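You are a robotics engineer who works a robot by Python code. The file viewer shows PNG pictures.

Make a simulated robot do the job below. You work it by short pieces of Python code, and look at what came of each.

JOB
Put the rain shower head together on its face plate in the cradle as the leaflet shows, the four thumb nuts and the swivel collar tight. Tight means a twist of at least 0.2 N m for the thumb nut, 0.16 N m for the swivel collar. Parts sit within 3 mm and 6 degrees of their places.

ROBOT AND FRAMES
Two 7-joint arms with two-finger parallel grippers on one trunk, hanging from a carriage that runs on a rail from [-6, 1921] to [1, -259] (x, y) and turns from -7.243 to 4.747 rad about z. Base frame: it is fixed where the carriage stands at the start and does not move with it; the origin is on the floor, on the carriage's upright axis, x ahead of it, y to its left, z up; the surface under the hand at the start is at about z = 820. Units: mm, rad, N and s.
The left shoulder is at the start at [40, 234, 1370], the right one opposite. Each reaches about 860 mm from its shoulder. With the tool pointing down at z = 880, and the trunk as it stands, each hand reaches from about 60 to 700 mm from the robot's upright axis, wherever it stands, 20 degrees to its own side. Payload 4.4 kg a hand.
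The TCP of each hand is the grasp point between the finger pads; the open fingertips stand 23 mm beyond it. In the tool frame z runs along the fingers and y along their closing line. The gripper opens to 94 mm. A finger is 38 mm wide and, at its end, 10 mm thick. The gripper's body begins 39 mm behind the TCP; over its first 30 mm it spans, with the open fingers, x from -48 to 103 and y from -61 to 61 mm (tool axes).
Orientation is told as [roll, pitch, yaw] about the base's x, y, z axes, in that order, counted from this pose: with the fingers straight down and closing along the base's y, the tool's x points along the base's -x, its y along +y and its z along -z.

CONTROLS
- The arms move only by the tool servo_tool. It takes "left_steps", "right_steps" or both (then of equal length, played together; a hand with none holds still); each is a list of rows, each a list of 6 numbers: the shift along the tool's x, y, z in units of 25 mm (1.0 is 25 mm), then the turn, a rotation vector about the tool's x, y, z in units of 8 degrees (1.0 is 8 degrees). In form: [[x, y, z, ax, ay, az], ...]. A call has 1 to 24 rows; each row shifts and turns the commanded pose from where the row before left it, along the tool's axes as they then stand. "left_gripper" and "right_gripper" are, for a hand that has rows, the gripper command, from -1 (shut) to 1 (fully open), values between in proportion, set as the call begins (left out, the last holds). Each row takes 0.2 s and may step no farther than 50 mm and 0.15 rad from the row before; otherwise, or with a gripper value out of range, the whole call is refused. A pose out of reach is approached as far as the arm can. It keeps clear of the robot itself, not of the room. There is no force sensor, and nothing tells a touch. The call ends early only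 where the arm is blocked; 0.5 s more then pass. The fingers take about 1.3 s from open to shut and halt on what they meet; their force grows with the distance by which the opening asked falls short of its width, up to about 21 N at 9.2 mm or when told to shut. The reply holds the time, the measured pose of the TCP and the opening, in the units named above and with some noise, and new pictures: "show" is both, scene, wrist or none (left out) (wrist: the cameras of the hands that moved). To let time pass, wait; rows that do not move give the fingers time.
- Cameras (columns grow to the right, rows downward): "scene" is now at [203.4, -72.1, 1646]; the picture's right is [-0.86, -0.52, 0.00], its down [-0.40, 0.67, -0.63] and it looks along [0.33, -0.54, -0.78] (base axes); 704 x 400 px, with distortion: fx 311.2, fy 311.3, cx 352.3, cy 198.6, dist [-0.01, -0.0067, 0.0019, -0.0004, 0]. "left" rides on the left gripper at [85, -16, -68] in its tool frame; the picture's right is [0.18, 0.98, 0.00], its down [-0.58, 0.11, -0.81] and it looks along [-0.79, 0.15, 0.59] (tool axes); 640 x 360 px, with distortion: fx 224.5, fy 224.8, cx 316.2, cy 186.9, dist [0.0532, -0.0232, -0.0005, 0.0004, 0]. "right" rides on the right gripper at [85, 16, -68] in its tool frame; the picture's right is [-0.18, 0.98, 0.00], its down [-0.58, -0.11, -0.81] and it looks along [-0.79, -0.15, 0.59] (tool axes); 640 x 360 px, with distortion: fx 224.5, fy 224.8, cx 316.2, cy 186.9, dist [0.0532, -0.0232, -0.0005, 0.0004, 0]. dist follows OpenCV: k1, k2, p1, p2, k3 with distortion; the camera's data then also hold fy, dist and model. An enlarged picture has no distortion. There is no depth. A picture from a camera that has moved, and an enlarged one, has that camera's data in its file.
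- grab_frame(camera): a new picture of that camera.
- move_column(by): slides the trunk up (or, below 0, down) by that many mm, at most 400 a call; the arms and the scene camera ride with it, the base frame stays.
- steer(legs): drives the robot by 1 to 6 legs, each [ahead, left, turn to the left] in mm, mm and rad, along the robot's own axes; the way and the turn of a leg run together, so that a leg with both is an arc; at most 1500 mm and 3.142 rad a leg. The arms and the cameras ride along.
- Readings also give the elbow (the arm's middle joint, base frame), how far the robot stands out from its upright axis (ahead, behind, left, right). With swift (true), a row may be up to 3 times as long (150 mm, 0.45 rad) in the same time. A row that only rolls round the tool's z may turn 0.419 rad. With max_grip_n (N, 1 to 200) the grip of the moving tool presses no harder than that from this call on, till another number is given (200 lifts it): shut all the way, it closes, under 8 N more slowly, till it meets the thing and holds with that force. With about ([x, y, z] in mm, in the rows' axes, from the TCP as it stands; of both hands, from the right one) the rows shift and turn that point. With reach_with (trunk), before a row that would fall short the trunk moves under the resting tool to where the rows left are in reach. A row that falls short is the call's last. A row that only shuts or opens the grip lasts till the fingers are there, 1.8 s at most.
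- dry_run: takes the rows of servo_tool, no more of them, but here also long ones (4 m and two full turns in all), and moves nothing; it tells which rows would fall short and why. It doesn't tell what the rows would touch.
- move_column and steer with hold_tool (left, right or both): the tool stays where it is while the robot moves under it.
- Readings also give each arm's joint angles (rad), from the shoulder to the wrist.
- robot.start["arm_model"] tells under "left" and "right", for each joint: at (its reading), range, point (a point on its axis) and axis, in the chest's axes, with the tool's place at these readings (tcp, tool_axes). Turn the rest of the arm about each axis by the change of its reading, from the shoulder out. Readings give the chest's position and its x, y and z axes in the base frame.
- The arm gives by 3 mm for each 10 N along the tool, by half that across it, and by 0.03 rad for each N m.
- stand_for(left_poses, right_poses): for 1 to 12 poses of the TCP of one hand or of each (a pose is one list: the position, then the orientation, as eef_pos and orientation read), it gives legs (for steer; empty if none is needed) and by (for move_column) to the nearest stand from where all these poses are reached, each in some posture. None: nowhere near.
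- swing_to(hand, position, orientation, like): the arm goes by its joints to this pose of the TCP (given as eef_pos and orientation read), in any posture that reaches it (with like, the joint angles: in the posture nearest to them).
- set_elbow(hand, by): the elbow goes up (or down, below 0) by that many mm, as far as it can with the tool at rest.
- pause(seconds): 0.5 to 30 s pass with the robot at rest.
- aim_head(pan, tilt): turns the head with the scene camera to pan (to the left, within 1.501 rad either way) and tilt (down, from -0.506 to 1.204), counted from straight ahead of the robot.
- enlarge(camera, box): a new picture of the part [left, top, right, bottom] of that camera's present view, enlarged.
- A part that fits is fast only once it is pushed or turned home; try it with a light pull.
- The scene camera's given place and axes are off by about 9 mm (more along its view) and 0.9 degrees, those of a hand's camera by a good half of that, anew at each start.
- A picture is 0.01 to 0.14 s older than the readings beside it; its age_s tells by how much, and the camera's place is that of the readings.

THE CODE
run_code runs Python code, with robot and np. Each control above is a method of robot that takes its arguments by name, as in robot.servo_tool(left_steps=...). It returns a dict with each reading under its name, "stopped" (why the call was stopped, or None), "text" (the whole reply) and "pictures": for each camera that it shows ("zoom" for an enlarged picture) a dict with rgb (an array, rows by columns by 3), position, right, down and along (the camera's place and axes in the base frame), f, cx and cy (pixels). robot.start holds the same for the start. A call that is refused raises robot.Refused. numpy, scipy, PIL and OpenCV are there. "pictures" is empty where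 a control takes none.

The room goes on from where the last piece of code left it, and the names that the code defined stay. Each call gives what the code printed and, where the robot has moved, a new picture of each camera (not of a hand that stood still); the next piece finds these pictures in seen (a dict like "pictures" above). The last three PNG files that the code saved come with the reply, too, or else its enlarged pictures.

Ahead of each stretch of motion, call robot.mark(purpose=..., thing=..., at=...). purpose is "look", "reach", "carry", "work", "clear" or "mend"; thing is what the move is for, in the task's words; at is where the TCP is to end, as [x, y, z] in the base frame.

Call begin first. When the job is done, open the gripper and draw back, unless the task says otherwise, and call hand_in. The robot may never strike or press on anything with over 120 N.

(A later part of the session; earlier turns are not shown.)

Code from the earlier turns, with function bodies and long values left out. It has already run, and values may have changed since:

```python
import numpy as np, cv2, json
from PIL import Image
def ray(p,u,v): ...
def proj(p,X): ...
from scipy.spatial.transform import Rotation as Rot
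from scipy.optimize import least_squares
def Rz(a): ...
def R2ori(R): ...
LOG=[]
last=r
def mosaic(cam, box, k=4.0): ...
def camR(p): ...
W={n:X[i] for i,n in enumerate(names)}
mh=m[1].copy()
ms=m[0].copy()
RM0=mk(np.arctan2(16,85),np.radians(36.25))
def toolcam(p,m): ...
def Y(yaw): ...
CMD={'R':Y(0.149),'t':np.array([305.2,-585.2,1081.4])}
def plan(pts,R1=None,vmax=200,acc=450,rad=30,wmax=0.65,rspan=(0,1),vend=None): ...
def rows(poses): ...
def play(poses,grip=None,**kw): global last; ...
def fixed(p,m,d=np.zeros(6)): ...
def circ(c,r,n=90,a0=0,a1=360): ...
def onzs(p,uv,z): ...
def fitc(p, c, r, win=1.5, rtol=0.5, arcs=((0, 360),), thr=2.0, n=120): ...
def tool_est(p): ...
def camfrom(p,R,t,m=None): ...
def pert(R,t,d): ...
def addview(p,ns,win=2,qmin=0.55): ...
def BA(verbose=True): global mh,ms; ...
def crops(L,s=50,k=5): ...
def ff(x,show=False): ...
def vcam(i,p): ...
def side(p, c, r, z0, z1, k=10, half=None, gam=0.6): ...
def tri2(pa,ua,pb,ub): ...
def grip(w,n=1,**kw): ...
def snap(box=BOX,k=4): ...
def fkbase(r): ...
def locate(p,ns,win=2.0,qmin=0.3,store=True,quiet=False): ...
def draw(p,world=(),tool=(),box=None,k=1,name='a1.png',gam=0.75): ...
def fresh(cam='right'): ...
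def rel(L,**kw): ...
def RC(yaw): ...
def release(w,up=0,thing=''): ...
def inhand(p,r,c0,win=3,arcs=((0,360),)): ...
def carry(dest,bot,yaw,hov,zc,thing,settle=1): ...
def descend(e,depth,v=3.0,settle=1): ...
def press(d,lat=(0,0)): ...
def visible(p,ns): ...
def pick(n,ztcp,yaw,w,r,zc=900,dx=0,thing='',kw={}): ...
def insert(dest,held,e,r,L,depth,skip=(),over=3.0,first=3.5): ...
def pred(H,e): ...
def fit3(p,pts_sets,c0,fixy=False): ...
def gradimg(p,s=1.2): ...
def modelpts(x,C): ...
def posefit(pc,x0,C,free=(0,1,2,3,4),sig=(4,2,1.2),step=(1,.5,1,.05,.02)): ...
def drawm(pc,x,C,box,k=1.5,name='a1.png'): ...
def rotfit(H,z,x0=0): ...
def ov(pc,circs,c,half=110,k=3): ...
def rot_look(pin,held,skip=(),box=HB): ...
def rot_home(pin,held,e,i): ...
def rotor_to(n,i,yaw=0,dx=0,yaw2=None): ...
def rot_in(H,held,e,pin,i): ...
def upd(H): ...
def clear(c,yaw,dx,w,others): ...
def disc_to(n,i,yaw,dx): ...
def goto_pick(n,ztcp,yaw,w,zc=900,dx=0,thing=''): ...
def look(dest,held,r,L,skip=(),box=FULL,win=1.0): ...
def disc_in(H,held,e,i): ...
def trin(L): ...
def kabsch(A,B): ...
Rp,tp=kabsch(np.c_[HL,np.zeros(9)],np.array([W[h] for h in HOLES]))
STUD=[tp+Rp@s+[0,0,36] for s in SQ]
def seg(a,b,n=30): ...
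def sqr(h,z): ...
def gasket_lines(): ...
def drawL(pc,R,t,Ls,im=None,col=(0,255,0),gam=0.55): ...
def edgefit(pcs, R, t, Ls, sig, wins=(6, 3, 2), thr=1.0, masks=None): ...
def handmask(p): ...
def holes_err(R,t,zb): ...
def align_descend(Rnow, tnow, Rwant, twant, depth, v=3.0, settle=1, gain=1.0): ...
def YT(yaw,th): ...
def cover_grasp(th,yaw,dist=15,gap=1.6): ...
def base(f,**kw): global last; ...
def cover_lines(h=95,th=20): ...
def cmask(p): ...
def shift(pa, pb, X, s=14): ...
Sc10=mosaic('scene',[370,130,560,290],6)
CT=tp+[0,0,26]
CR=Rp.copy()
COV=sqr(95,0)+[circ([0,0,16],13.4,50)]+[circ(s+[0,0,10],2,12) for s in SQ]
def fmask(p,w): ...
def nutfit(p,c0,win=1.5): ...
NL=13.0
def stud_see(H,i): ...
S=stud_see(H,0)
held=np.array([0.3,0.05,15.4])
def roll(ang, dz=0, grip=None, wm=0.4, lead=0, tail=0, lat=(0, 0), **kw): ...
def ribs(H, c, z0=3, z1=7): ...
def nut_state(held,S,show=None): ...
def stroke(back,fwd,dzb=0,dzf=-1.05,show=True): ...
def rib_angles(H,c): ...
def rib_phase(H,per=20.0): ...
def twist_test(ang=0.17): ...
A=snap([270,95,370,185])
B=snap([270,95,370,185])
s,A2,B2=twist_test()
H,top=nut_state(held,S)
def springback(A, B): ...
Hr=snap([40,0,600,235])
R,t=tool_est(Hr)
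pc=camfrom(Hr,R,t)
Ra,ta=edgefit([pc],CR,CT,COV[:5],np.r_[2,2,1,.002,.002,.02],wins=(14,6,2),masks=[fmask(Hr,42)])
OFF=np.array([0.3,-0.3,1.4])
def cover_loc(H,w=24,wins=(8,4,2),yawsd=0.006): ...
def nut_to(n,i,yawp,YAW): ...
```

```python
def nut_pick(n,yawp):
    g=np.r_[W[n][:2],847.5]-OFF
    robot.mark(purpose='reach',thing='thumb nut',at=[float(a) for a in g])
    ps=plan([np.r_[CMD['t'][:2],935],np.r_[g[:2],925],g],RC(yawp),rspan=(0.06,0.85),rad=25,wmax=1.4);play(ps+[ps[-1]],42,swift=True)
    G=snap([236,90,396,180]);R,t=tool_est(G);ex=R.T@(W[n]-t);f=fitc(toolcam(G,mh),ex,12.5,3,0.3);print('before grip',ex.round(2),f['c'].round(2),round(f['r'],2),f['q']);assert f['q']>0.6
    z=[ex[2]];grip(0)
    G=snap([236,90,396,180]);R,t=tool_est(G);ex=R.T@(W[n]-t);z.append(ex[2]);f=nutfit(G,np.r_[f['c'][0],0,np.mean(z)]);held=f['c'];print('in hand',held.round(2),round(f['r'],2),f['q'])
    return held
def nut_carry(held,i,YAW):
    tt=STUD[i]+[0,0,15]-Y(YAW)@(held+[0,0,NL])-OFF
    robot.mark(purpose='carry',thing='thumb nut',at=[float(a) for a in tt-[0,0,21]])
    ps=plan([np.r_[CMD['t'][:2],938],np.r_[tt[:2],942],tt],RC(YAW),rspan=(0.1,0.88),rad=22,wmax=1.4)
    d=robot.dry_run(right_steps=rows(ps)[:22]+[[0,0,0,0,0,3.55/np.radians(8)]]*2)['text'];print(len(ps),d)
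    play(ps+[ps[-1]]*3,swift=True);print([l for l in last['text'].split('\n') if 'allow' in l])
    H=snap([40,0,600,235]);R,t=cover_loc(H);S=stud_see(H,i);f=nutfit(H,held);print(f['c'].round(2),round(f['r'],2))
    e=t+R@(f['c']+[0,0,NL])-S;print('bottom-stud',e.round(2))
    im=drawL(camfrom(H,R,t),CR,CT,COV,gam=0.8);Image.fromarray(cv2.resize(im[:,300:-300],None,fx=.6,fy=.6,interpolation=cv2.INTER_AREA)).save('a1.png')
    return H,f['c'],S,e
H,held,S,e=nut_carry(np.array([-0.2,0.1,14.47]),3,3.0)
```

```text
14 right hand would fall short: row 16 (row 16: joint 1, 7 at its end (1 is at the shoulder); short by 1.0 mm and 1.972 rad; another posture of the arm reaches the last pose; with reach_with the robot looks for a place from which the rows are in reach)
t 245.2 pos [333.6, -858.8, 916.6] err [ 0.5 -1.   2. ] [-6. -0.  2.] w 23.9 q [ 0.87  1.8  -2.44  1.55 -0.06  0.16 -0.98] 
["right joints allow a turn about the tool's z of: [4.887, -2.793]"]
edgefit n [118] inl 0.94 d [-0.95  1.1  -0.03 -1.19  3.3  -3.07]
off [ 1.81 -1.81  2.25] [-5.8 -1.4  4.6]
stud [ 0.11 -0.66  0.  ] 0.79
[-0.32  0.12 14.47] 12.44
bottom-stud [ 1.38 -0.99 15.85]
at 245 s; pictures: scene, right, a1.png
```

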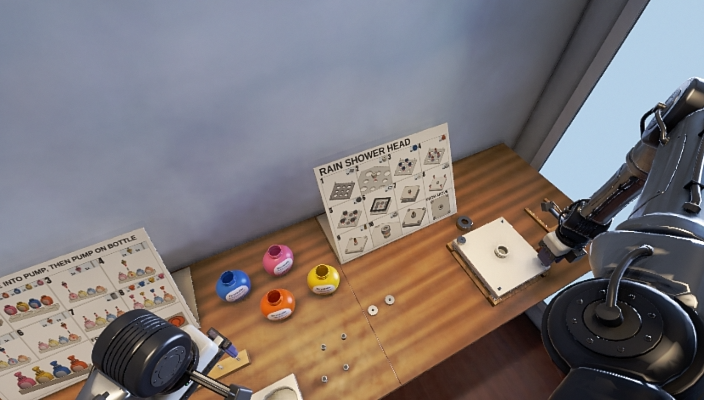

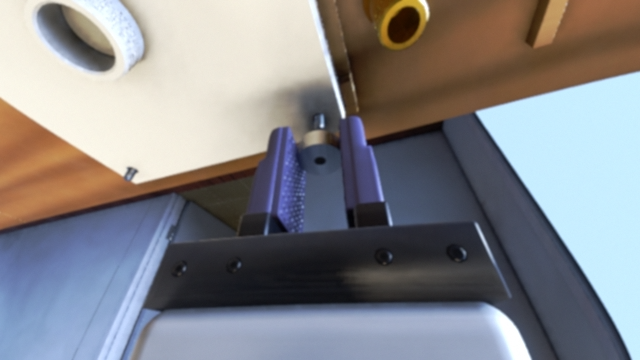

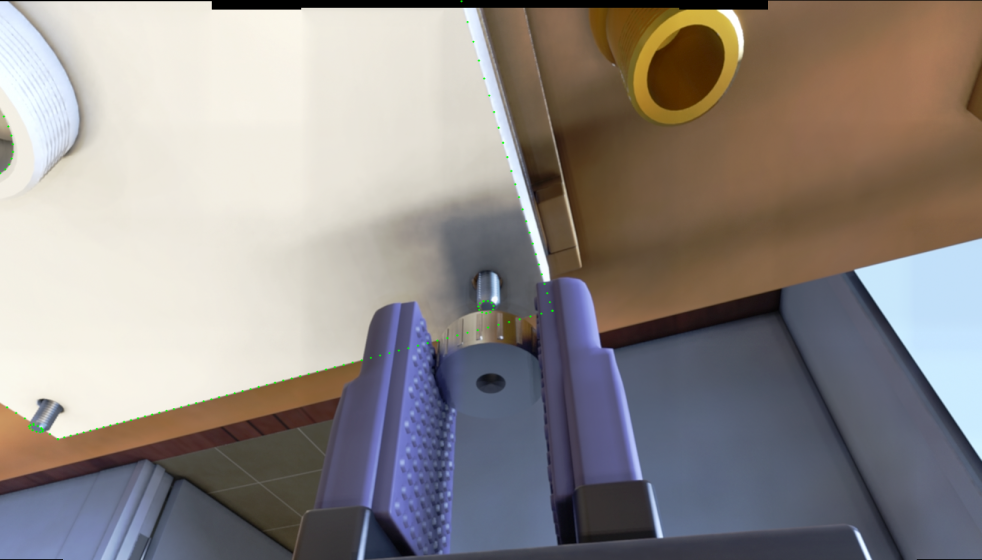

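```python
print(last['right_elbow'])
def nut_on(held,S,e):
    descend(e*[0.9,0.9,1],8.0,v=4.0)
    H,top=nut_state2(held,S);assert top[2]-CT[2]<18.2,'not on the stud'
    return H
def nut_state2(held,S,show='a1.png'):
    H=snap([40,0,600,235]);R,t=cover_loc(H);f=nutfit(H,held,1.5);top=t+R@f['c']
    print('held',f['c'].round(2),round(f['r'],2),round(f['q'],2),'side',(top-S)[:2].round(2),'top above cover %.2f'%(top[2]-CT[2]))
    draw(H,[],[(held,12.5)],box=[270,95,370,185],k=1,gam=0.6,name=show);return H,top
H=nut_on(held,S,e)
print([l for l in last['text'].split('\n') if 'allow' in l])
def dryroll(seq):
    rr=[]
    for a in seq: rr+=[[0,0,0,0,0,a/2/np.radians(8)]]*2
    return robot.dry_run(right_steps=rr)['text']
print(dryroll([4.5]));print(dryroll([4.5,-7.2]))
```

```text
[300.2, -782.6, 1394.6]
t 246.9 pos [333.5, -857.2, 894.5] err [ 1.6 -0.3  3.7] [-3.  1. -1.] w 23.6 q [ 0.92  1.71 -2.57  1.5   0.46  0.17 -1.45] 
edgefit n [91] inl 0.96 d [ 0.03  0.98 -0.24  0.29  2.15 -3.34]
off [ 1.99 -1.98  4.14] [-3.  -1.2  3.8]
held [-0.66  0.09 14.47] 12.52 0.7 side [-0.07 -0.09] top above cover 16.89
["right joints allow a turn about the tool's z of: [4.887, -1.571]"]
every row is in reach
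right hand would fall short: row 4 (row 4: joint 3, 7 at its end (1 is at the shoulder); short by 2.0 mm and 1.012 rad; another posture of the arm reaches the last pose; with reach_with the robot looks for a place from which the rows are in reach)
at 247 s; pictures: scene, right, a1.png
```

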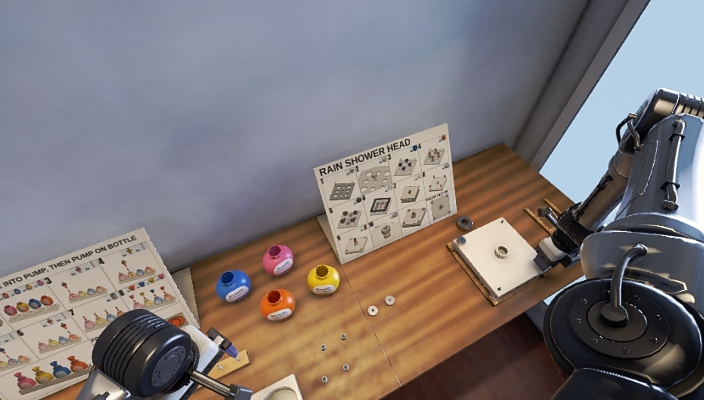

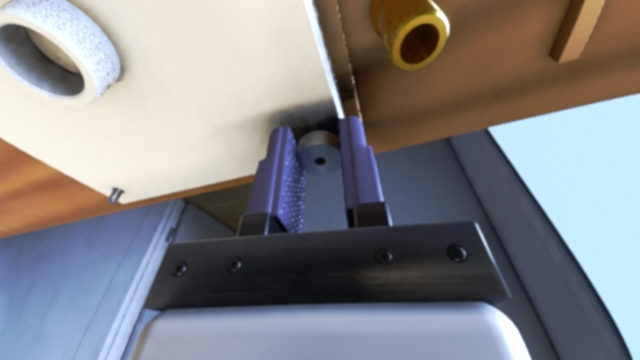

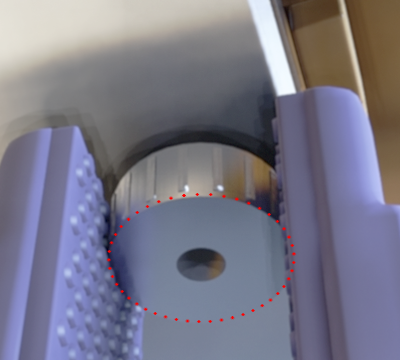

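```python
import re
def allow():
    l=[l for l in last['text'].split('\n') if 'right joints allow' in l]
    return [float(a) for a in re.findall(r'-?\d+\.\d+',l[0])] if l else [6.283,-6.283]
robot.mark(purpose='work',thing='thumb nut',at=[float(a) for a in CMD['t']])
roll(4.4,0);print(last['right_elbow'],allow())
H,top=nut_state2(held,S)
for b in (4.4,5.2,5.8): print(b,dryroll([-b,b]))
```

```text
t 249.7 pos [332.2, -857.6, 893.4] err [ 0.3 -0.7  2.6] [-1.  0.  4.] w 23.5 q [ 0.17  1.63 -1.95  1.48  0.98  0.26  2.54] 
[349.9, -755.8, 1366.5] [0.524, -5.934]
edgefit n [60] inl 0.95 d [-0.59  0.63 -0.2   0.12  0.16 -9.88]
off [ 1.09 -0.93  2.97] [ 0.2 -0.3 13.7]
held [-0.98  0.02 14.47] 12.64 0.96 side [-0.11  0.05] top above cover 15.72
4.4 every row is in reach
5.2 every row is in reach
5.8 every row is in reach
at 250 s; pictures: scene, right, a1.png
```

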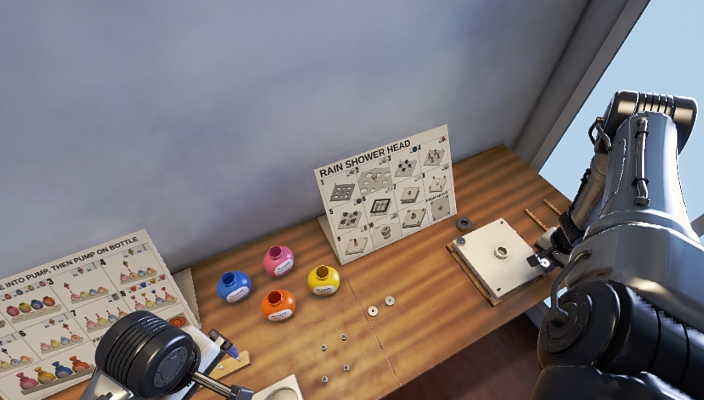

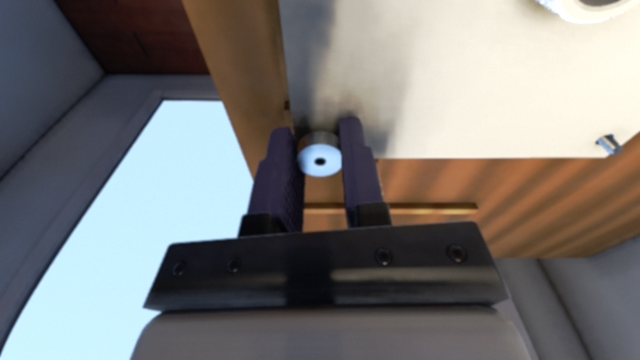

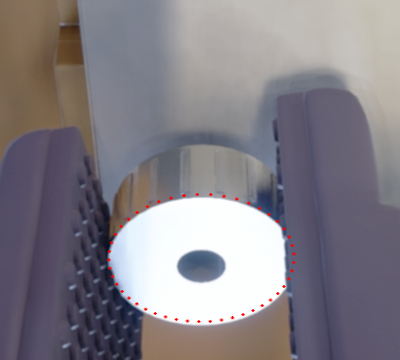

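```python
def run_down(strokes,dz0=1.3):
    for k,a in enumerate(strokes):
        al=allow();b=min(a,-al[1]-0.15)
        roll(-b,dz0 if k==0 else 0,grip=33,lead=1)
        al=allow();f=min(a,al[0]-0.15) if al[0]<6.28 else a
        A=snap([270,95,370,185]);roll(f,-f/6.283,grip=0,lead=1);B=snap([270,95,370,185])
        pa,pb=rib_phase(A),rib_phase(B);print('stroke',round(b,2),round(f,2),'rib shift %.1f'%((pa[0]-pb[0]+5)%20-5),round(pa[1],2),round(pb[1],2))
run_down([5.7]*4)
H,top=nut_state2(held,S)
```

```text
t 253.9 pos [332.0, -857.9, 893.7] err [ 0.1 -1.   1.6] [-4.  5.  4.] w 32.6 q [ 0.65  1.65 -2.38  1.48  0.81  0.21 -3.03] 
t 258.2 pos [332.9, -857.4, 893.1] err [ 1.  -0.5  1.9] [-2. -0. -2.] w 23.9 q [-0.04  1.62 -1.75  1.48  1.02  0.26  2.52] 
stroke 5.7 5.7 rib shift -0.6 0.63 0.59
t 262.4 pos [332.8, -857.5, 893.0] err [ 0.9 -0.6  1.8] [-4.  3.  6.] w 32.7 q [ 0.35  1.63 -2.12  1.48  0.93  0.24 -3.04] 
t 266.6 pos [333.2, -857.3, 891.9] err [ 1.3 -0.4  1.6] [-1.  5.  1.] w 23.8 q [-0.17  1.62 -1.64  1.48  1.02  0.27  2.62] 
stroke 5.61 5.7 rib shift -0.9 0.64 0.68
t 271.0 pos [331.9, -856.3, 891.7] err [0.  0.6 1.4] [-1.  4.  0.] w 33.0 q [ 0.31  1.62 -2.08  1.48  0.94  0.24 -3.03] 
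t 275.3 pos [332.6, -856.8, 890.0] err [0.7 0.1 0.6] [ 3.  3. -2.] w 24.1 q [-0.17  1.61 -1.63  1.48  1.03  0.27  2.61] 
stroke 5.7 5.7 rib shift 0.2 0.69 0.62
t 279.3 pos [333.9, -857.7, 890.3] err [ 2.  -0.8  0.9] [-8. -1.  3.] w 32.9 q [ 0.04  1.62 -1.83  1.48  1.03  0.26 -3.02] 
t 284.0 pos [333.7, -857.4, 888.8] err [ 1.8 -0.5  0.4] [-2.  1.  3.] w 23.6 q [-0.32  1.61 -1.49  1.47  1.05  0.27  2.67] 
stroke 5.61 5.7 rib shift 0.1 0.71 0.64
edgefit n [32] inl 0.97 d [-0.18  0.56 -0.18  0.07 -0.28 -6.42]
off [ 2.03 -1.14  0.55] [-3.   2.4 10.3]
held [-2.61 -0.25 14.47] 12.79 0.5 side [ 0.34 -1.87] top above cover 10.98
at 284 s; pictures: scene, right, a1.png
```

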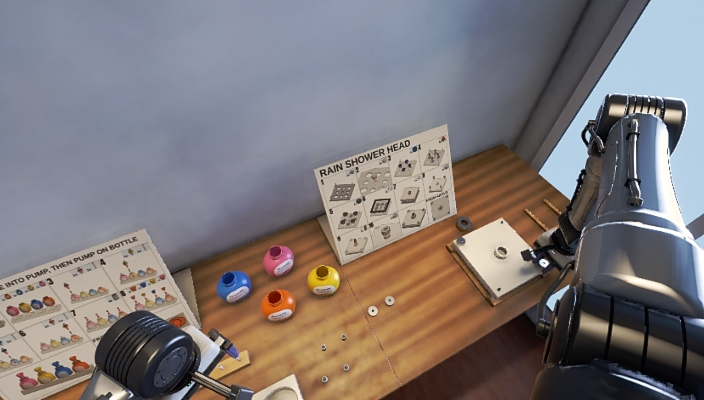

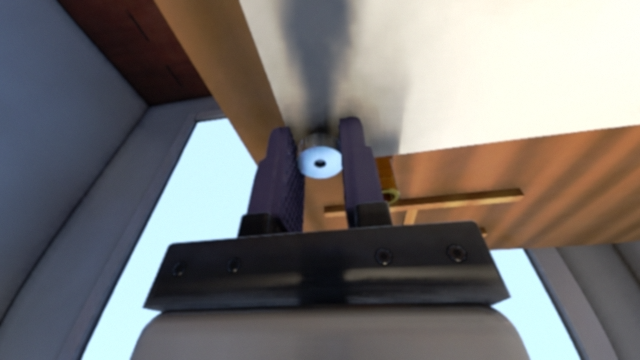

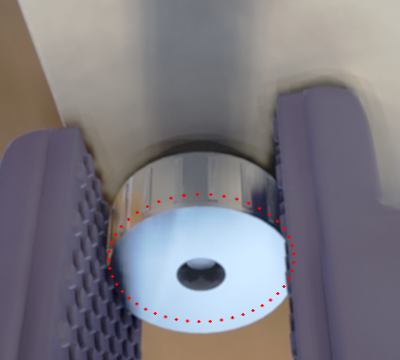

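```python
def finish(back=2.2,fwd=1.8,dz=0):
    roll(-back,dz,grip=33,lead=1)
    A=snap([270,95,370,185]);roll(fwd,-0.1,grip=0,lead=1,wm=0.3);B=snap([270,95,370,185])
    pa,pb=rib_phase(A),rib_phase(B);print('rib shift %.1f'%((pa[0]-pb[0]+5)%20-5))
    return twist_test()[0]
s=finish(dz=1.5)
H,top=nut_state(held,S,'a1.png')
```

```text
t 286.5 pos [331.7, -857.2, 889.7] err [-0.2 -0.3 -0.2] [-5.  0.  7.] w 32.6 q [-0.24  1.61 -1.56  1.48  1.06  0.27  0.46] 
t 288.9 pos [331.5, -857.4, 889.6] err [-0.4 -0.5 -0.2] [-5.  2.  6.] w 23.7 q [-0.35  1.61 -1.46  1.47  1.07  0.27  2.26] 
rib shift 2.2
t 289.8 pos [331.4, -857.3, 889.6] err [-0.5 -0.4 -0.2] [-3.  3. 10.] w 24.1 q [-0.36  1.61 -1.46  1.47  1.06  0.27  2.43] 
twist 9.7 deg, pads slipped 7.6 deg 0.47 0.61
edgefit n [59] inl 0.91 d [-0.16  0.41 -0.5   0.1   0.54 -6.44]
off [-0.06 -1.25  0.41] [-3.   2.4 15.7]
nut in tool [-0.73 -0.07 14.09] r 12.68 1.0 side [-1.4  -0.09] top above cover 12.61 elbow [357.1, -751.5, 1360.7]
at 290 s; pictures: scene, right, a1.png
```

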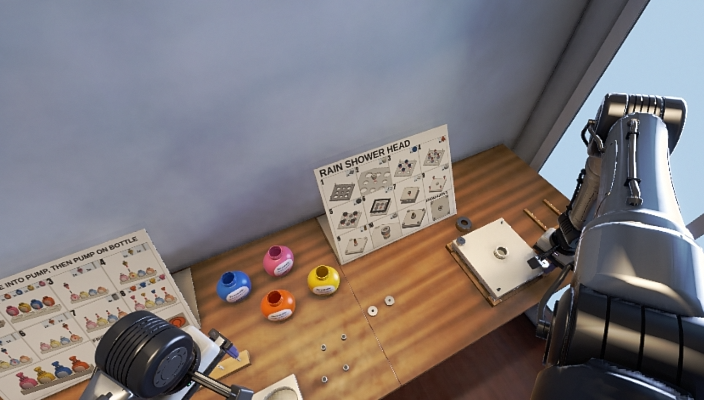

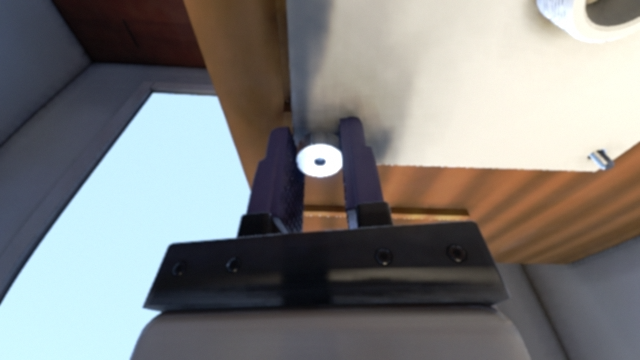

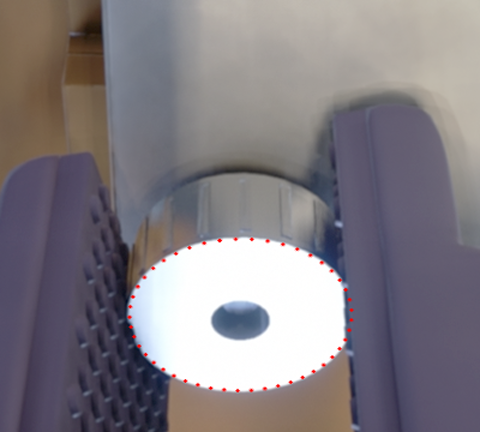

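```python
def springback(A,B,w=40):
    R,t=tool_est(A);pa=camfrom(A,R,t);ga,gb=[cv2.cvtColor(p['rgb'],cv2.COLOR_RGB2GRAY) for p in(A,B)]
    vv,uu=np.mgrid[:ga.shape[0],:ga.shape[1]];ok=fmask(A,w)(np.c_[uu.ravel(),vv.ravel()]).reshape(ga.shape)&(cv2.erode(ga,np.ones((31,31)))>0)
    p0=cv2.goodFeaturesToTrack(ga,150,0.004,15,mask=ok.astype(np.uint8)*255,blockSize=7);p1,st,_=cv2.calcOpticalFlowPyrLK(ga,gb,p0,None,winSize=(31,31),maxLevel=3)
    p0,p1=p0[st==1],p1[st==1];X=onzs(pa,p0,822);Xc=onzs(pa,p0,CT[2]);on=abs(Xc[:,:2]-tp[:2]).max(1)<100;X[on]=Xc[on]
    far=~on&((X[:,0]<262)|(X[:,1]<-1160)|((X-pa['position'])@pa['along']<0)|(X[:,0]>800))
    for k in np.where(far)[0]: X[k]=pa['position']+ray(pa,*p0[k])*900
    s=least_squares(lambda d:np.r_[(proj(camfrom(B,*pert(R,t,d)),X)-p1).ravel(),d/np.r_[.3,.3,.3,.002,.002,.03]],np.zeros(6),loss='cauchy',x_scale=np.r_[1,1,1,.01,.01,.01])
    dq=B['r']['right_orientation'][2]-A['r']['right_orientation'][2]
    print('spring-back',(s.x*[1,1,1,1e3,1e3,1e3]).round(1),len(X),(abs(s.fun)<1).mean().round(2),'joints',round(dq*1e3),'twist about %.2f Nm'%(-(s.x[5]-dq)/0.03))
    return -(s.x[5]-dq)/0.03
def let_go(H,w=42,thing='thumb nut'):
    robot.mark(purpose='clear',thing=thing,at=[float(a) for a in CMD['t']])
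    grip(w);Hr=snap([40,0,600,235]);return springback(H,Hr,w),Hr
tq,Hr=let_go(H)
draw(Hr,box=[270,95,370,185],k=1,gam=0.6)
print(last['right_elbow'],last['right_orientation'])
```

```text
t 290.7 pos [331.4, -857.3, 889.5] err [-0.5 -0.4 -0.3] [-5.  4.  5.] w 42.2 q [-0.36  1.61 -1.46  1.47  1.06  0.27  2.44] 
spring-back [-0.  -0.   0.   0.4 -0.2 -6.9] 56 0.51 joints -5 twist about 0.06 Nm
[357.1, -751.5, 1360.7] [-0.003, -0.003, -1.346]
at 291 s; pictures: scene, right, a1.png
```

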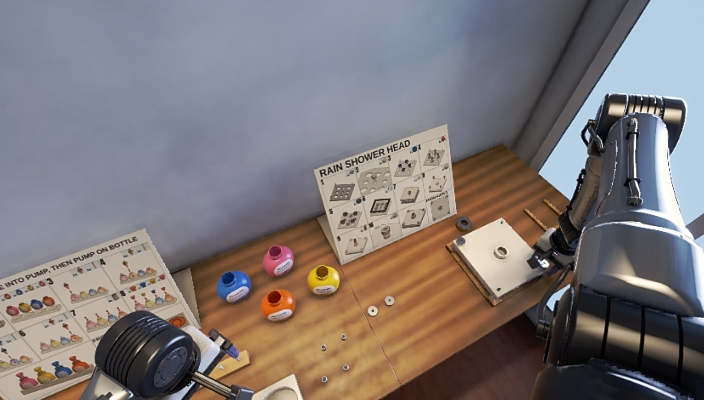

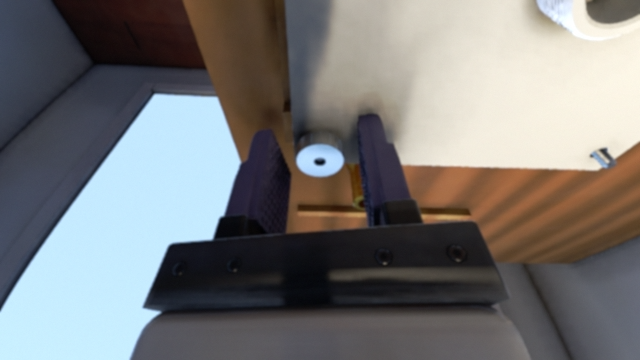

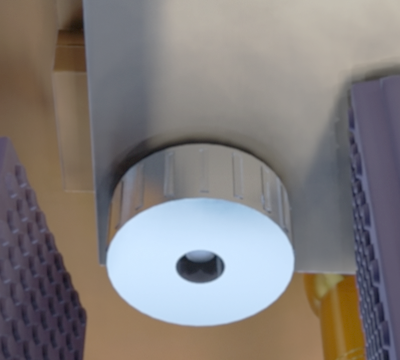

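```python
for r_ in LOG[-4:]:
    Rf,tf=fkbase(r_);print(r_['right_joint angles'],r_['right_orientation'],R2ori(Rf).round(4))
for p in (H,Hr): print(R2ori(camR(p)@RM0.T).round(4))
a,b=[cv2.cvtColor(p['rgb'],cv2.COLOR_RGB2GRAY) for p in(H,Hr)]
im=np.dstack([a,b,b]);im=(255*(im/255.)**0.7).astype(np.uint8)
ga,gb=a,b;p0=cv2.goodFeaturesToTrack(ga,80,0.004,30,blockSize=7,mask=(cv2.erode(ga,np.ones((31,31)))>0).astype(np.uint8)*255);p1,st,_=cv2.calcOpticalFlowPyrLK(ga,gb,p0,None,winSize=(31,31),maxLevel=3)
for u,v in zip(p0[st==1],p1[st==1]): cv2.putText(im,'%.0f,%.0f'%tuple(v-u),tuple(int(x) for x in u),0,0.7,(255,255,0),2)
Image.fromarray(cv2.resize(im,None,fx=.65,fy=.65,interpolation=cv2.INTER_AREA)).save('a1.png')
```

```text
[-0.244, 1.613, -1.562, 1.475, 1.063, 0.267, 0.456] [-0.004, 0.001, 0.626] [-0.0054  0.003   0.6277]
[-0.347, 1.613, -1.464, 1.473, 1.068, 0.274, 2.257] [-0.002, -0.004, -1.175] [-2.0000e-04 -4.2000e-03 -1.1736e+00]
[-0.356, 1.613, -1.456, 1.473, 1.063, 0.274, 2.431] [-0.002, -0.002, -1.341] [-0.0016 -0.0033 -1.3425]
[-0.358, 1.613, -1.456, 1.473, 1.063, 0.274, 2.436] [-0.003, -0.003, -1.346] [-0.0035 -0.004  -1.3475]
[-7.0000e-04 -1.2000e-03 -1.3425e+00]
[-6.0000e-04 -2.1000e-03 -1.3468e+00]
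at 291 s; pictures: a1.png
```

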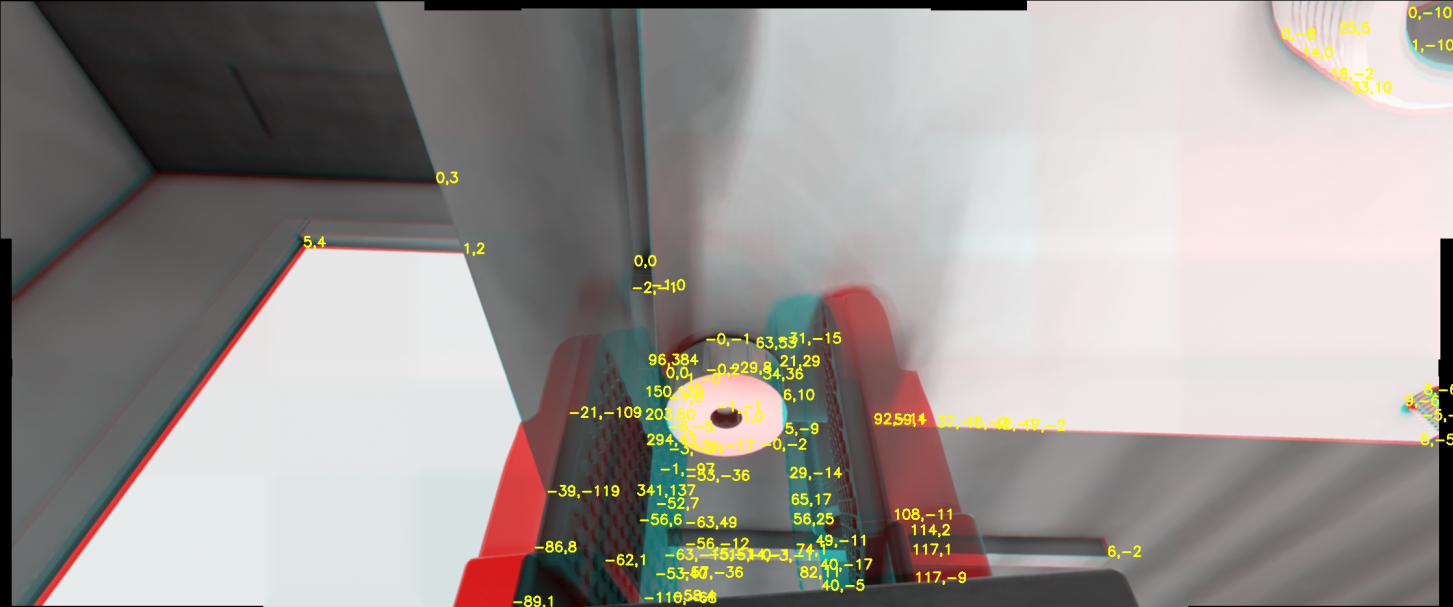

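```python
def cover_yaw(H,w=24):
    R,t=tool_est(H);pc=camfrom(H,R,t)
    Ls=[L@CR.T+CT-t for L in COV[:5]]+[circ([0,0,16],17.2,50)@CR.T+CT-t]
    Ra,ta=edgefit([pc],np.eye(3),t,Ls,np.r_[1,1,.7,.002,.002,.03],wins=(16,8,4,2),masks=[fmask(H,w)]);return Rot.from_matrix(Ra).as_rotvec()[2]
y0=cover_yaw(Hr,42);p0=rib_phase(Hr);print(y0,p0,allow())
robot.mark(purpose='work',thing='thumb nut',at=[float(a) for a in CMD['t']])
for k,a in enumerate((0.09,0.09)):
    roll(a,0,grip=0 if k==0 else None,lead=1 if k==0 else 0,tail=0)
    H=snap([40,0,600,235]);y=cover_yaw(H);p=rib_phase(H);print('twist %.2f Nm'%((y0-y)/0.03),'slip %.1f'%((p0[0]-p[0]+5)%20-5),round(p[1],2));p0=p
draw(H,box=[270,95,370,185],k=1,gam=0.6)
```

```text
edgefit n [59] inl 0.91 d [-1.    1.04 -0.52 -0.01  0.72 -4.8 ]
-0.004802615503712159 (np.float64(12.35750448152291), np.float64(0.536149186450038)) [0.524, -5.411]
t 292.4 pos [331.4, -857.5, 889.5] err [-0.5 -0.6 -0.3] [-4.  3.  3.] w 24.0 q [-0.36  1.61 -1.45  1.47  1.06  0.28  2.53] 
edgefit n [54] inl 0.95 d [ -0.96   1.2   -0.09   7.75   0.09 -12.43]
twist 0.25 Nm slip 4.8 0.72
t 293.0 pos [331.3, -857.5, 889.5] err [-0.6 -0.6 -0.3] [-4.  3.  7.] w 24.0 q [-0.37  1.61 -1.44  1.47  1.06  0.27  2.62] 
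edgefit n [46] inl 0.96 d [-1.140e+00  1.060e+00 -1.400e-01 -1.000e-02  2.900e-01 -1.494e+01]
twist 0.34 Nm slip 4.2 0.64
at 293 s; pictures: scene, right, a1.png
```

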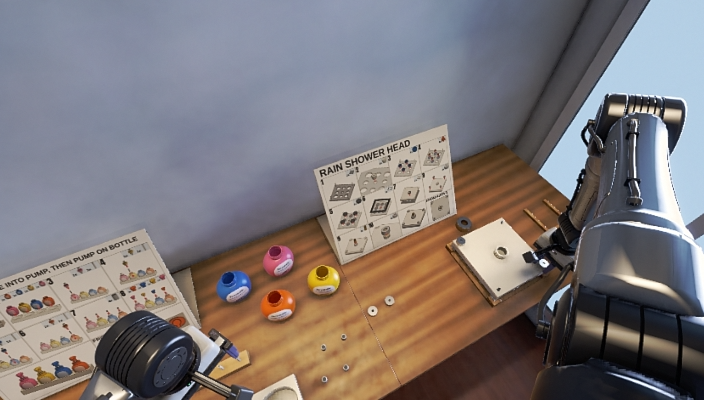

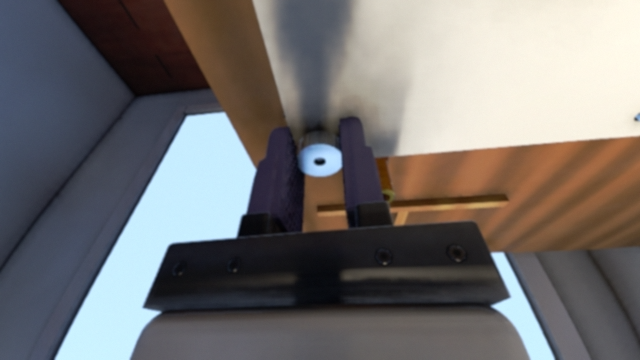

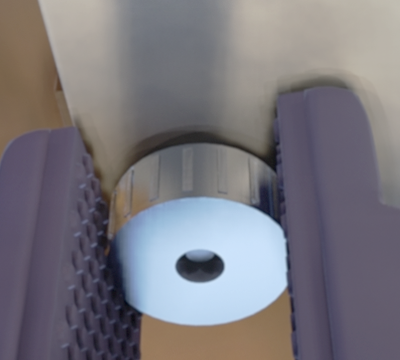

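```python
tq,Hr=let_go(H)
OFF=np.array([0.3,-0.5,0.6])
g=np.r_[W['nut2'][:2],847.5]-OFF
for yawp in (-0.5,0.3,1.0):
    ps=plan([np.r_[CMD['t'][:2],935],np.r_[g[:2],925],g],RC(yawp),rspan=(0.06,0.85),rad=25,wmax=1.4);print(yawp,len(ps),robot.dry_run(right_steps=rows(ps))['text'])
draw(Hr,box=[270,95,370,185],k=0.5,gam=0.6)
```

```text
t 294.0 pos [331.5, -857.3, 889.5] err [-0.4 -0.4 -0.3] [-4.  3.  5.] w 41.8 q [-0.37  1.61 -1.44  1.47  1.06  0.27  2.62] 
spring-back [ -0.1  -0.1  -0.4  -1.9   0.6 -12. ] 46 0.38 joints -2 twist about 0.33 Nm
-0.5 16 every row is in reach
0.3 16 every row is in reach
1.0 16 every row is in reach
at 294 s; pictures: scene, right, a1.png
```

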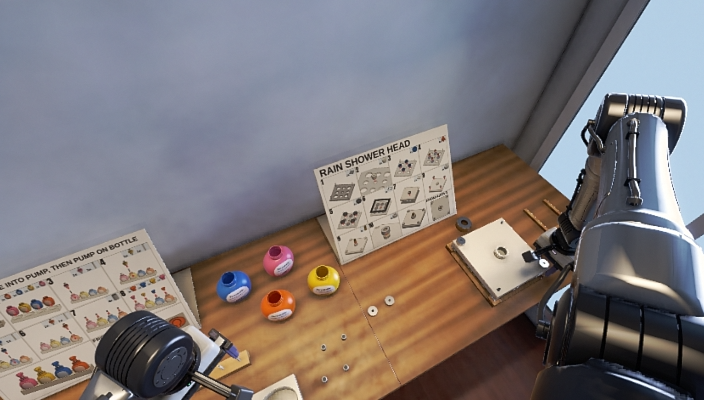

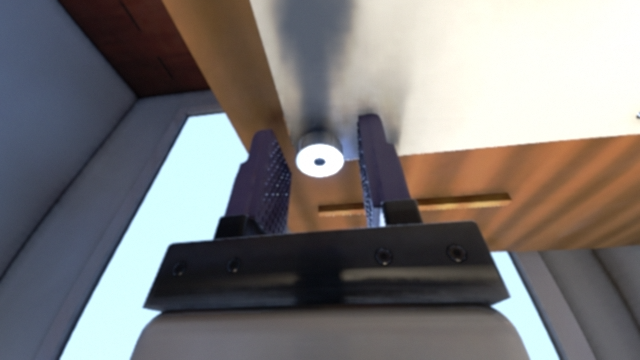

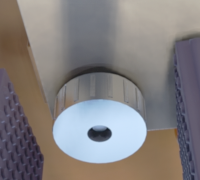

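```python
held=nut_pick('nut2',0.3);print(last['right_elbow'])
def try_yaw(held,i,Ys,st=5.6):
    for YAW in Ys:
        tt=STUD[i]+[0,0,15]-Y(YAW)@(held+[0,0,NL])-OFF
        ps=plan([np.r_[CMD['t'][:2],938],np.r_[tt[:2],942],tt],RC(YAW),rspan=(0.1,0.88),rad=22,wmax=1.4)
        print(YAW,len(ps),robot.dry_run(right_steps=rows(ps)[:21]+[[0,0,0.9,0,0,0]]+[[0,0,0,0,0,st/2/np.radians(8)]]*2)['text'][:150])
try_yaw(held,1,(2.0,2.5,2.9,3.3))
Image.fromarray(np.zeros((8,8,3),np.uint8)).save('a1.png')
```

```text
t 298.6 pos [444.6, -434.5, 845.2] err [-0.9 -1.7 -1.7] [-6.  5.  2.] w 41.8 q [ 0.46  1.18 -1.42  1.87  0.8  -0.91  1.19] 
before grip [-1.19  1.56 12.8 ] [-1.55  0.4  12.8 ] 12.64 0.875
t 299.8 pos [444.5, -434.5, 845.2] err [-1.  -1.7 -1.7] [-6.  5.  2.] w 23.7 q [ 0.46  1.18 -1.42  1.87  0.8  -0.91  1.19] 
in hand [-1.3  0.  12.8] 12.6 0.7837837837837838
[406.0, -672.7, 1226.9]
2.0 15 every row is in reach
2.5 15 every row is in reach
2.9 15 right hand would fall short: row 14, 15, 16, 17 (row 14: joint 3, 7 at its end (1 is at the shoulder); short by 19.0 mm and 0.0 rad; another posture o
3.3 16 right hand would fall short: row 19 (row 19: joint 3, 7 at its end (1 is at the shoulder); short by 2.0 mm and 1.623 rad; another posture of the arm r
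at 300 s; pictures: scene, right, a1.png
```

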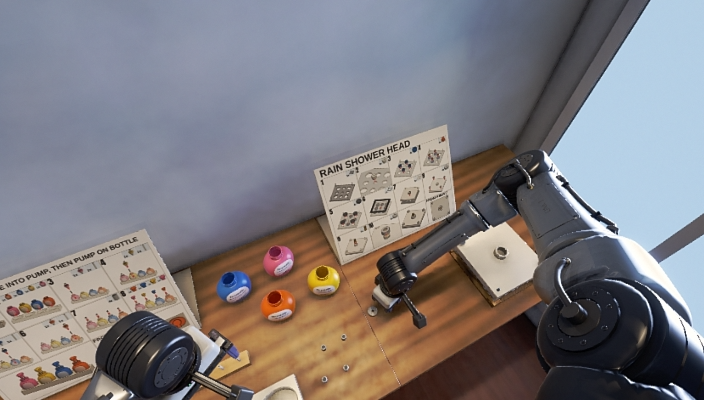

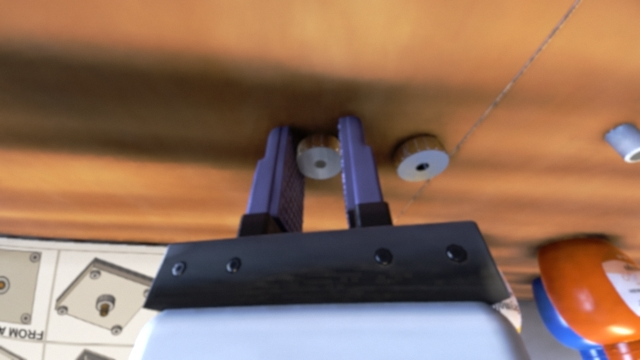

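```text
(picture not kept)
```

```python
CMD['R']=Rot.from_rotvec([-0.003,0.0025,0.0015]).as_matrix()@CMD['R'];CMD['t']=CMD['t']+[-0.9,-1.3,-1.5]
OFF=np.zeros(3);ROFF=np.eye(3)
def nut_carry(held,i,YAW):
    tt=STUD[i]+[0,0,16]-Y(YAW)@(held+[0,0,NL])-OFF
    robot.mark(purpose='carry',thing='thumb nut',at=[float(a) for a in tt-[0,0,22]])
    ps=plan([np.r_[CMD['t'][:2],938],np.r_[tt[:2],942],tt],RC(YAW),rspan=(0.1,0.88),rad=22,wmax=1.4)
    play(ps+[ps[-1]]*3,swift=True);print(allow(),last['right_elbow'])
    H=snap([40,0,600,235]);R,t=cover_loc(H);S=stud_see(H,i);f=nutfit(H,held);print(f['c'].round(2),round(f['r'],2))
    e=t+R@(f['c']+[0,0,NL])-S;print('bottom-stud',e.round(2))
    im=drawL(camfrom(H,R,t),CR,CT,COV,gam=0.8);Image.fromarray(cv2.resize(im[:,300:-300],None,fx=.6,fy=.6,interpolation=cv2.INTER_AREA)).save('a1.png')
    return H,f['c'],S,e
held=np.array([-1.55,0,13.1])
H,held,S,e=nut_carry(held,1,2.45)
```

```text
t 303.4 pos [495.6, -858.1, 915.4] err [ 1.2  0.6 -0.3] [ 0.  4. -4.] w 23.7 q [ 0.58  1.61 -1.92  1.18  2.62 -0.48 -3.  ] 
[5.934, 0.0] [354.9, -752.9, 1352.6]
edgefit n [81] inl 0.94 d [-0.62 -0.03 -0.06 -2.17 -0.48 -7.3 ]
off [ 3.06  0.04 -0.45] [2.5 4.7 4. ]
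stud [ 0.34 -0.4   0.  ] 1.0
[-1.56e+00  1.00e-02  1.31e+01] 12.54
bottom-stud [ 2.58  0.5  15.56]
at 303 s; pictures: scene, right, a1.png
```

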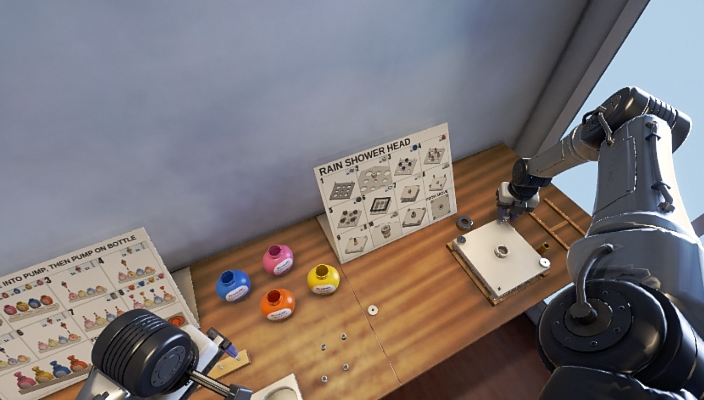

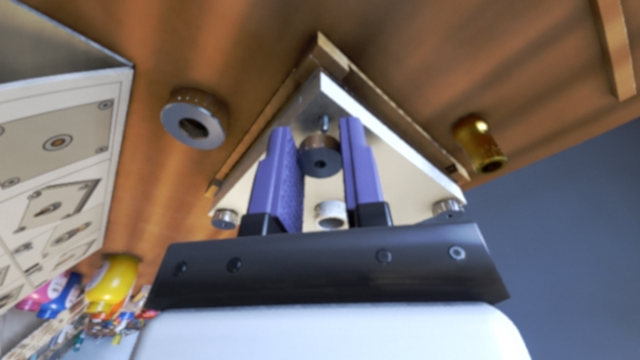

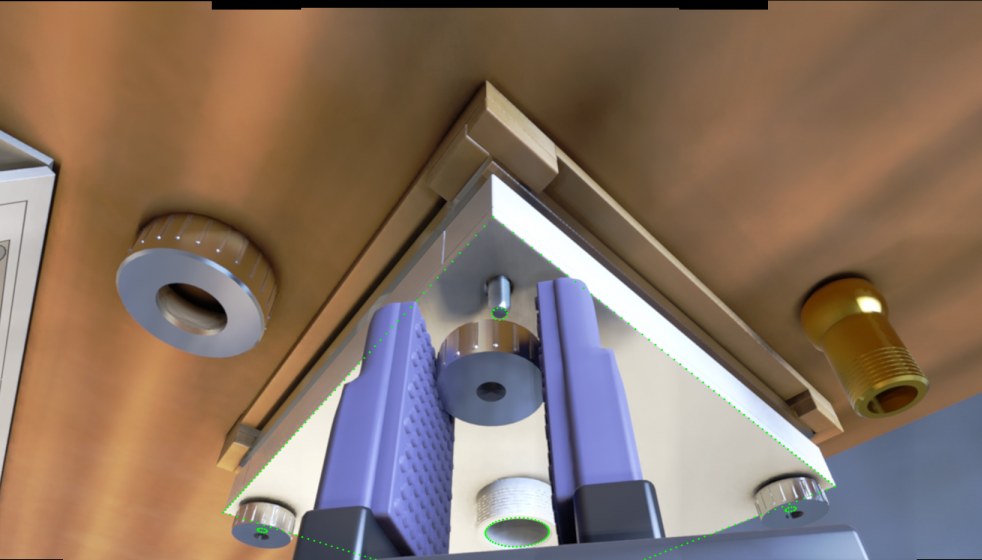

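```python
def roll(ang,dz=0,grip=None,wm=0.40,lead=0,tail=0,ecc=(0,0),**kw):
    n=max(2,int(np.ceil(abs(ang)/wm+1.0)));w=np.ones(n);w[0]=w[-1]=0.5
    while abs(ang)/w.sum()>wm: w=np.r_[0.5,np.ones(len(w)-1),0.5]
    c=np.cumsum(w)/w.sum();R_,t_=CMD['R'].copy(),CMD['t'].copy();a=np.r_[ecc,0.]
    ps=[(R_,t_)]*lead+[(R_@Rz(ang*s),t_+R_@(a-Rz(ang*s)@a)+np.array([0,0,dz])*s) for s in c];return play(ps+[ps[-1]]*tail,grip,**kw)
R,t=H['R'],H['t'];Rw=R@Rz(0.15);tw=S-Rw@(held+[0,0,NL]);tw[:2]+=0.08*e[:2]
align_descend(R,t,Rw,tw,8.0,v=4.0)
H,top=nut_state2(held,S);assert top[2]-CT[2]<18.2
print(allow())
robot.mark(purpose='work',thing='thumb nut',at=[float(a) for a in CMD['t']])
a1=min(5.9,allow()[0]-0.15)
roll(a1,0,ecc=held[:2]);print(a1,last['right_elbow'],allow())
H,top=nut_state2(held,S)
```

```text
t 304.9 pos [493.0, -858.6, 892.5] err [1.1 0.7 0.4] [4. 2. 2.] w 23.7 q [ 0.55  1.55 -1.95  1.12  2.76 -0.47 -2.96] 
edgefit n [44] inl 0.98 d [-0.05 -0.39 -0.04  0.01  0.25 -4.19]
off [1.24 0.61 0.51] [3.7 2.7 7.2]
held [-1.78 -0.02 13.1 ] 12.47 0.95 side [-1.67  0.77] top above cover 15.95
[5.934, 0.0]
t 308.5 pos [493.3, -857.8, 890.6] err [ 1.   0.8 -1.5] [ 3. -1.  3.] w 24.0 q [ 0.43  1.55 -1.83  1.12  2.75 -0.46  2.83] 
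5.784 [367.6, -744.1, 1333.3] [0.175, -5.76]
edgefit n [23] inl 0.55 d [ 1.59 -0.15 -0.5  -0.24 -0.34  9.93]
off [-0.21  0.39 -0.6 ] [ 2.8 -0.4 -7. ]
held [-1.88  0.02 13.1 ] 12.51 0.99 side [-3.24  0.46] top above cover 14.83
at 309 s; pictures: scene, right, a1.png
```

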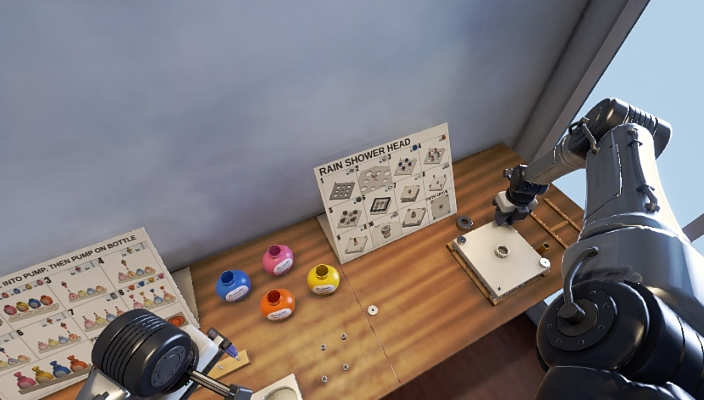

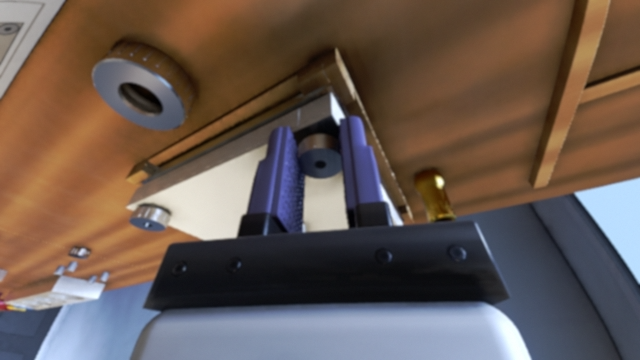

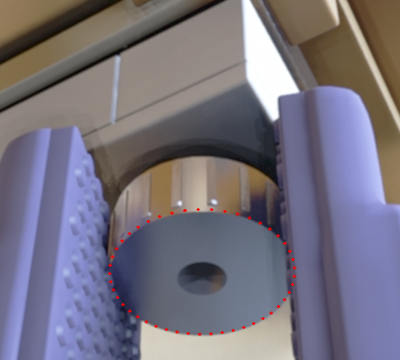

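```python
def roll(ang,dz=0,grip=None,wm=0.40,lead=0,tail=0,ecc=(0,0),lat=(0,0),**kw):
    n=max(2,int(np.ceil(abs(ang)/wm+1.0)));w=np.ones(n);w[0]=w[-1]=0.5
    while abs(ang)/w.sum()>wm: w=np.r_[0.5,np.ones(len(w)-1),0.5]
    c=np.cumsum(w)/w.sum();R_,t_=CMD['R'].copy(),CMD['t'].copy();a=np.r_[ecc,0.]
    ps=[(R_,t_)]*lead+[(R_@Rz(ang*s),t_+R_@(a-Rz(ang*s)@a)+np.array([lat[0],lat[1],dz])*s) for s in c];return play(ps+[ps[-1]]*tail,grip,**kw)
roll(-5.6,2.2,grip=33,lead=1,lat=(CMD['R']@[-1.6,0,0])[:2])
H=snap([40,0,600,235]);R,t=cover_loc(H,33);c,f=inhand(H,12.48,np.array([0,0,15.]),3);top=t+R@c
print('nut in tool',c.round(2),f['q'],(top-S).round(2),top[2]-CT[2],allow())
im=drawL(camfrom(H,R,t),CR,CT,COV,gam=0.8);Image.fromarray(cv2.resize(im[:,300:-300],None,fx=.6,fy=.6,interpolation=cv2.INTER_AREA)).save('a1.png')
```

```text
t 312.6 pos [492.2, -856.1, 895.2] err [1.4 2.  0.9] [-4.  1.  5.] w 33.1 q [ 0.16  1.56 -1.55  1.14  2.71 -0.46 -2.74] 
edgefit n [54] inl 0.87 d [-0.17 -0.71  0.3   0.2   0.51  2.78]
off [1.72 2.71 0.72] [-4.3  0.2  2.2]
nut in tool [-0.31 -0.3  15.89] 0.9083333333333333 [-0.96  3.    5.57] 15.567952694533915 [5.76, -0.175]
at 313 s; pictures: scene, right, a1.png
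```

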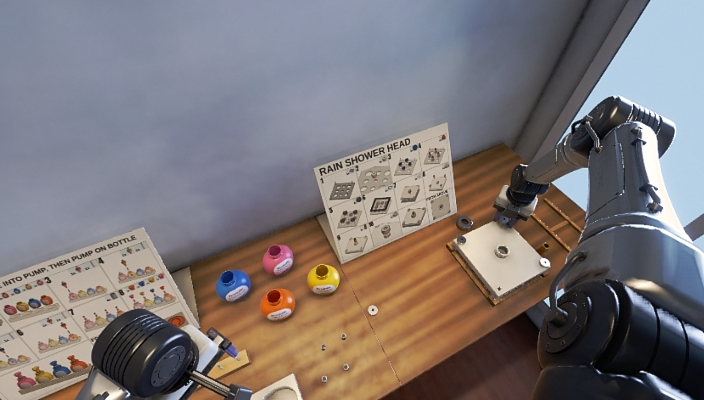

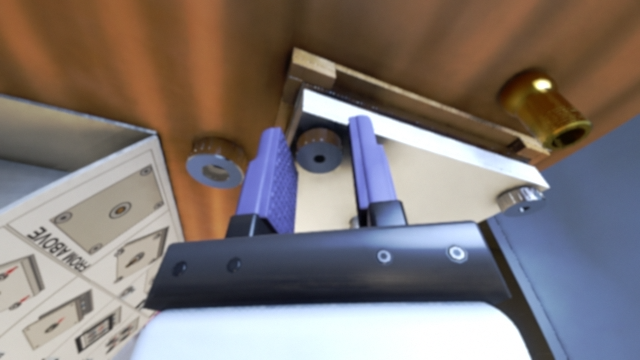

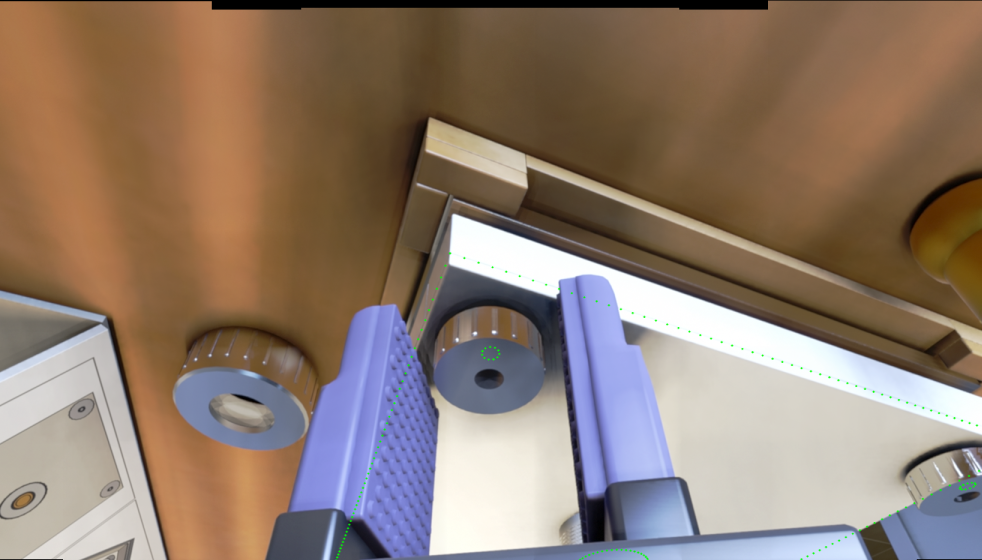

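```python
Sc11=mosaic('scene',[435,205,565,312],6)
ca,cb=fixed(Sc10,ms),fixed(Sc11,ms)
for nm,X in (('cradle near left',tp+[-100,100,-3]),('cradle far left',tp+[100,100,-3]),('collar',W['collar0']),('boss',CT+[0,0,16]),('stud near left',STUD[2])):
    try: print(nm,shift(ca,cb,X,12))
    except Exception as ex: print(nm,'n/a')
Image.fromarray(drawL(cb,CR,CT,COV,gam=0.8)).save('a1.png')
```

```text
cradle near left n/a
cradle far left (array([-0.22, -0.04], dtype=float32), 0.95)
collar (array([-2.49, -6.81], dtype=float32), 0.29)
boss (array([-0.88,  0.56], dtype=float32), 0.98)
stud near left (array([0.33, 0.18], dtype=float32), 0.38)
at 313 s; pictures: a1.png
```

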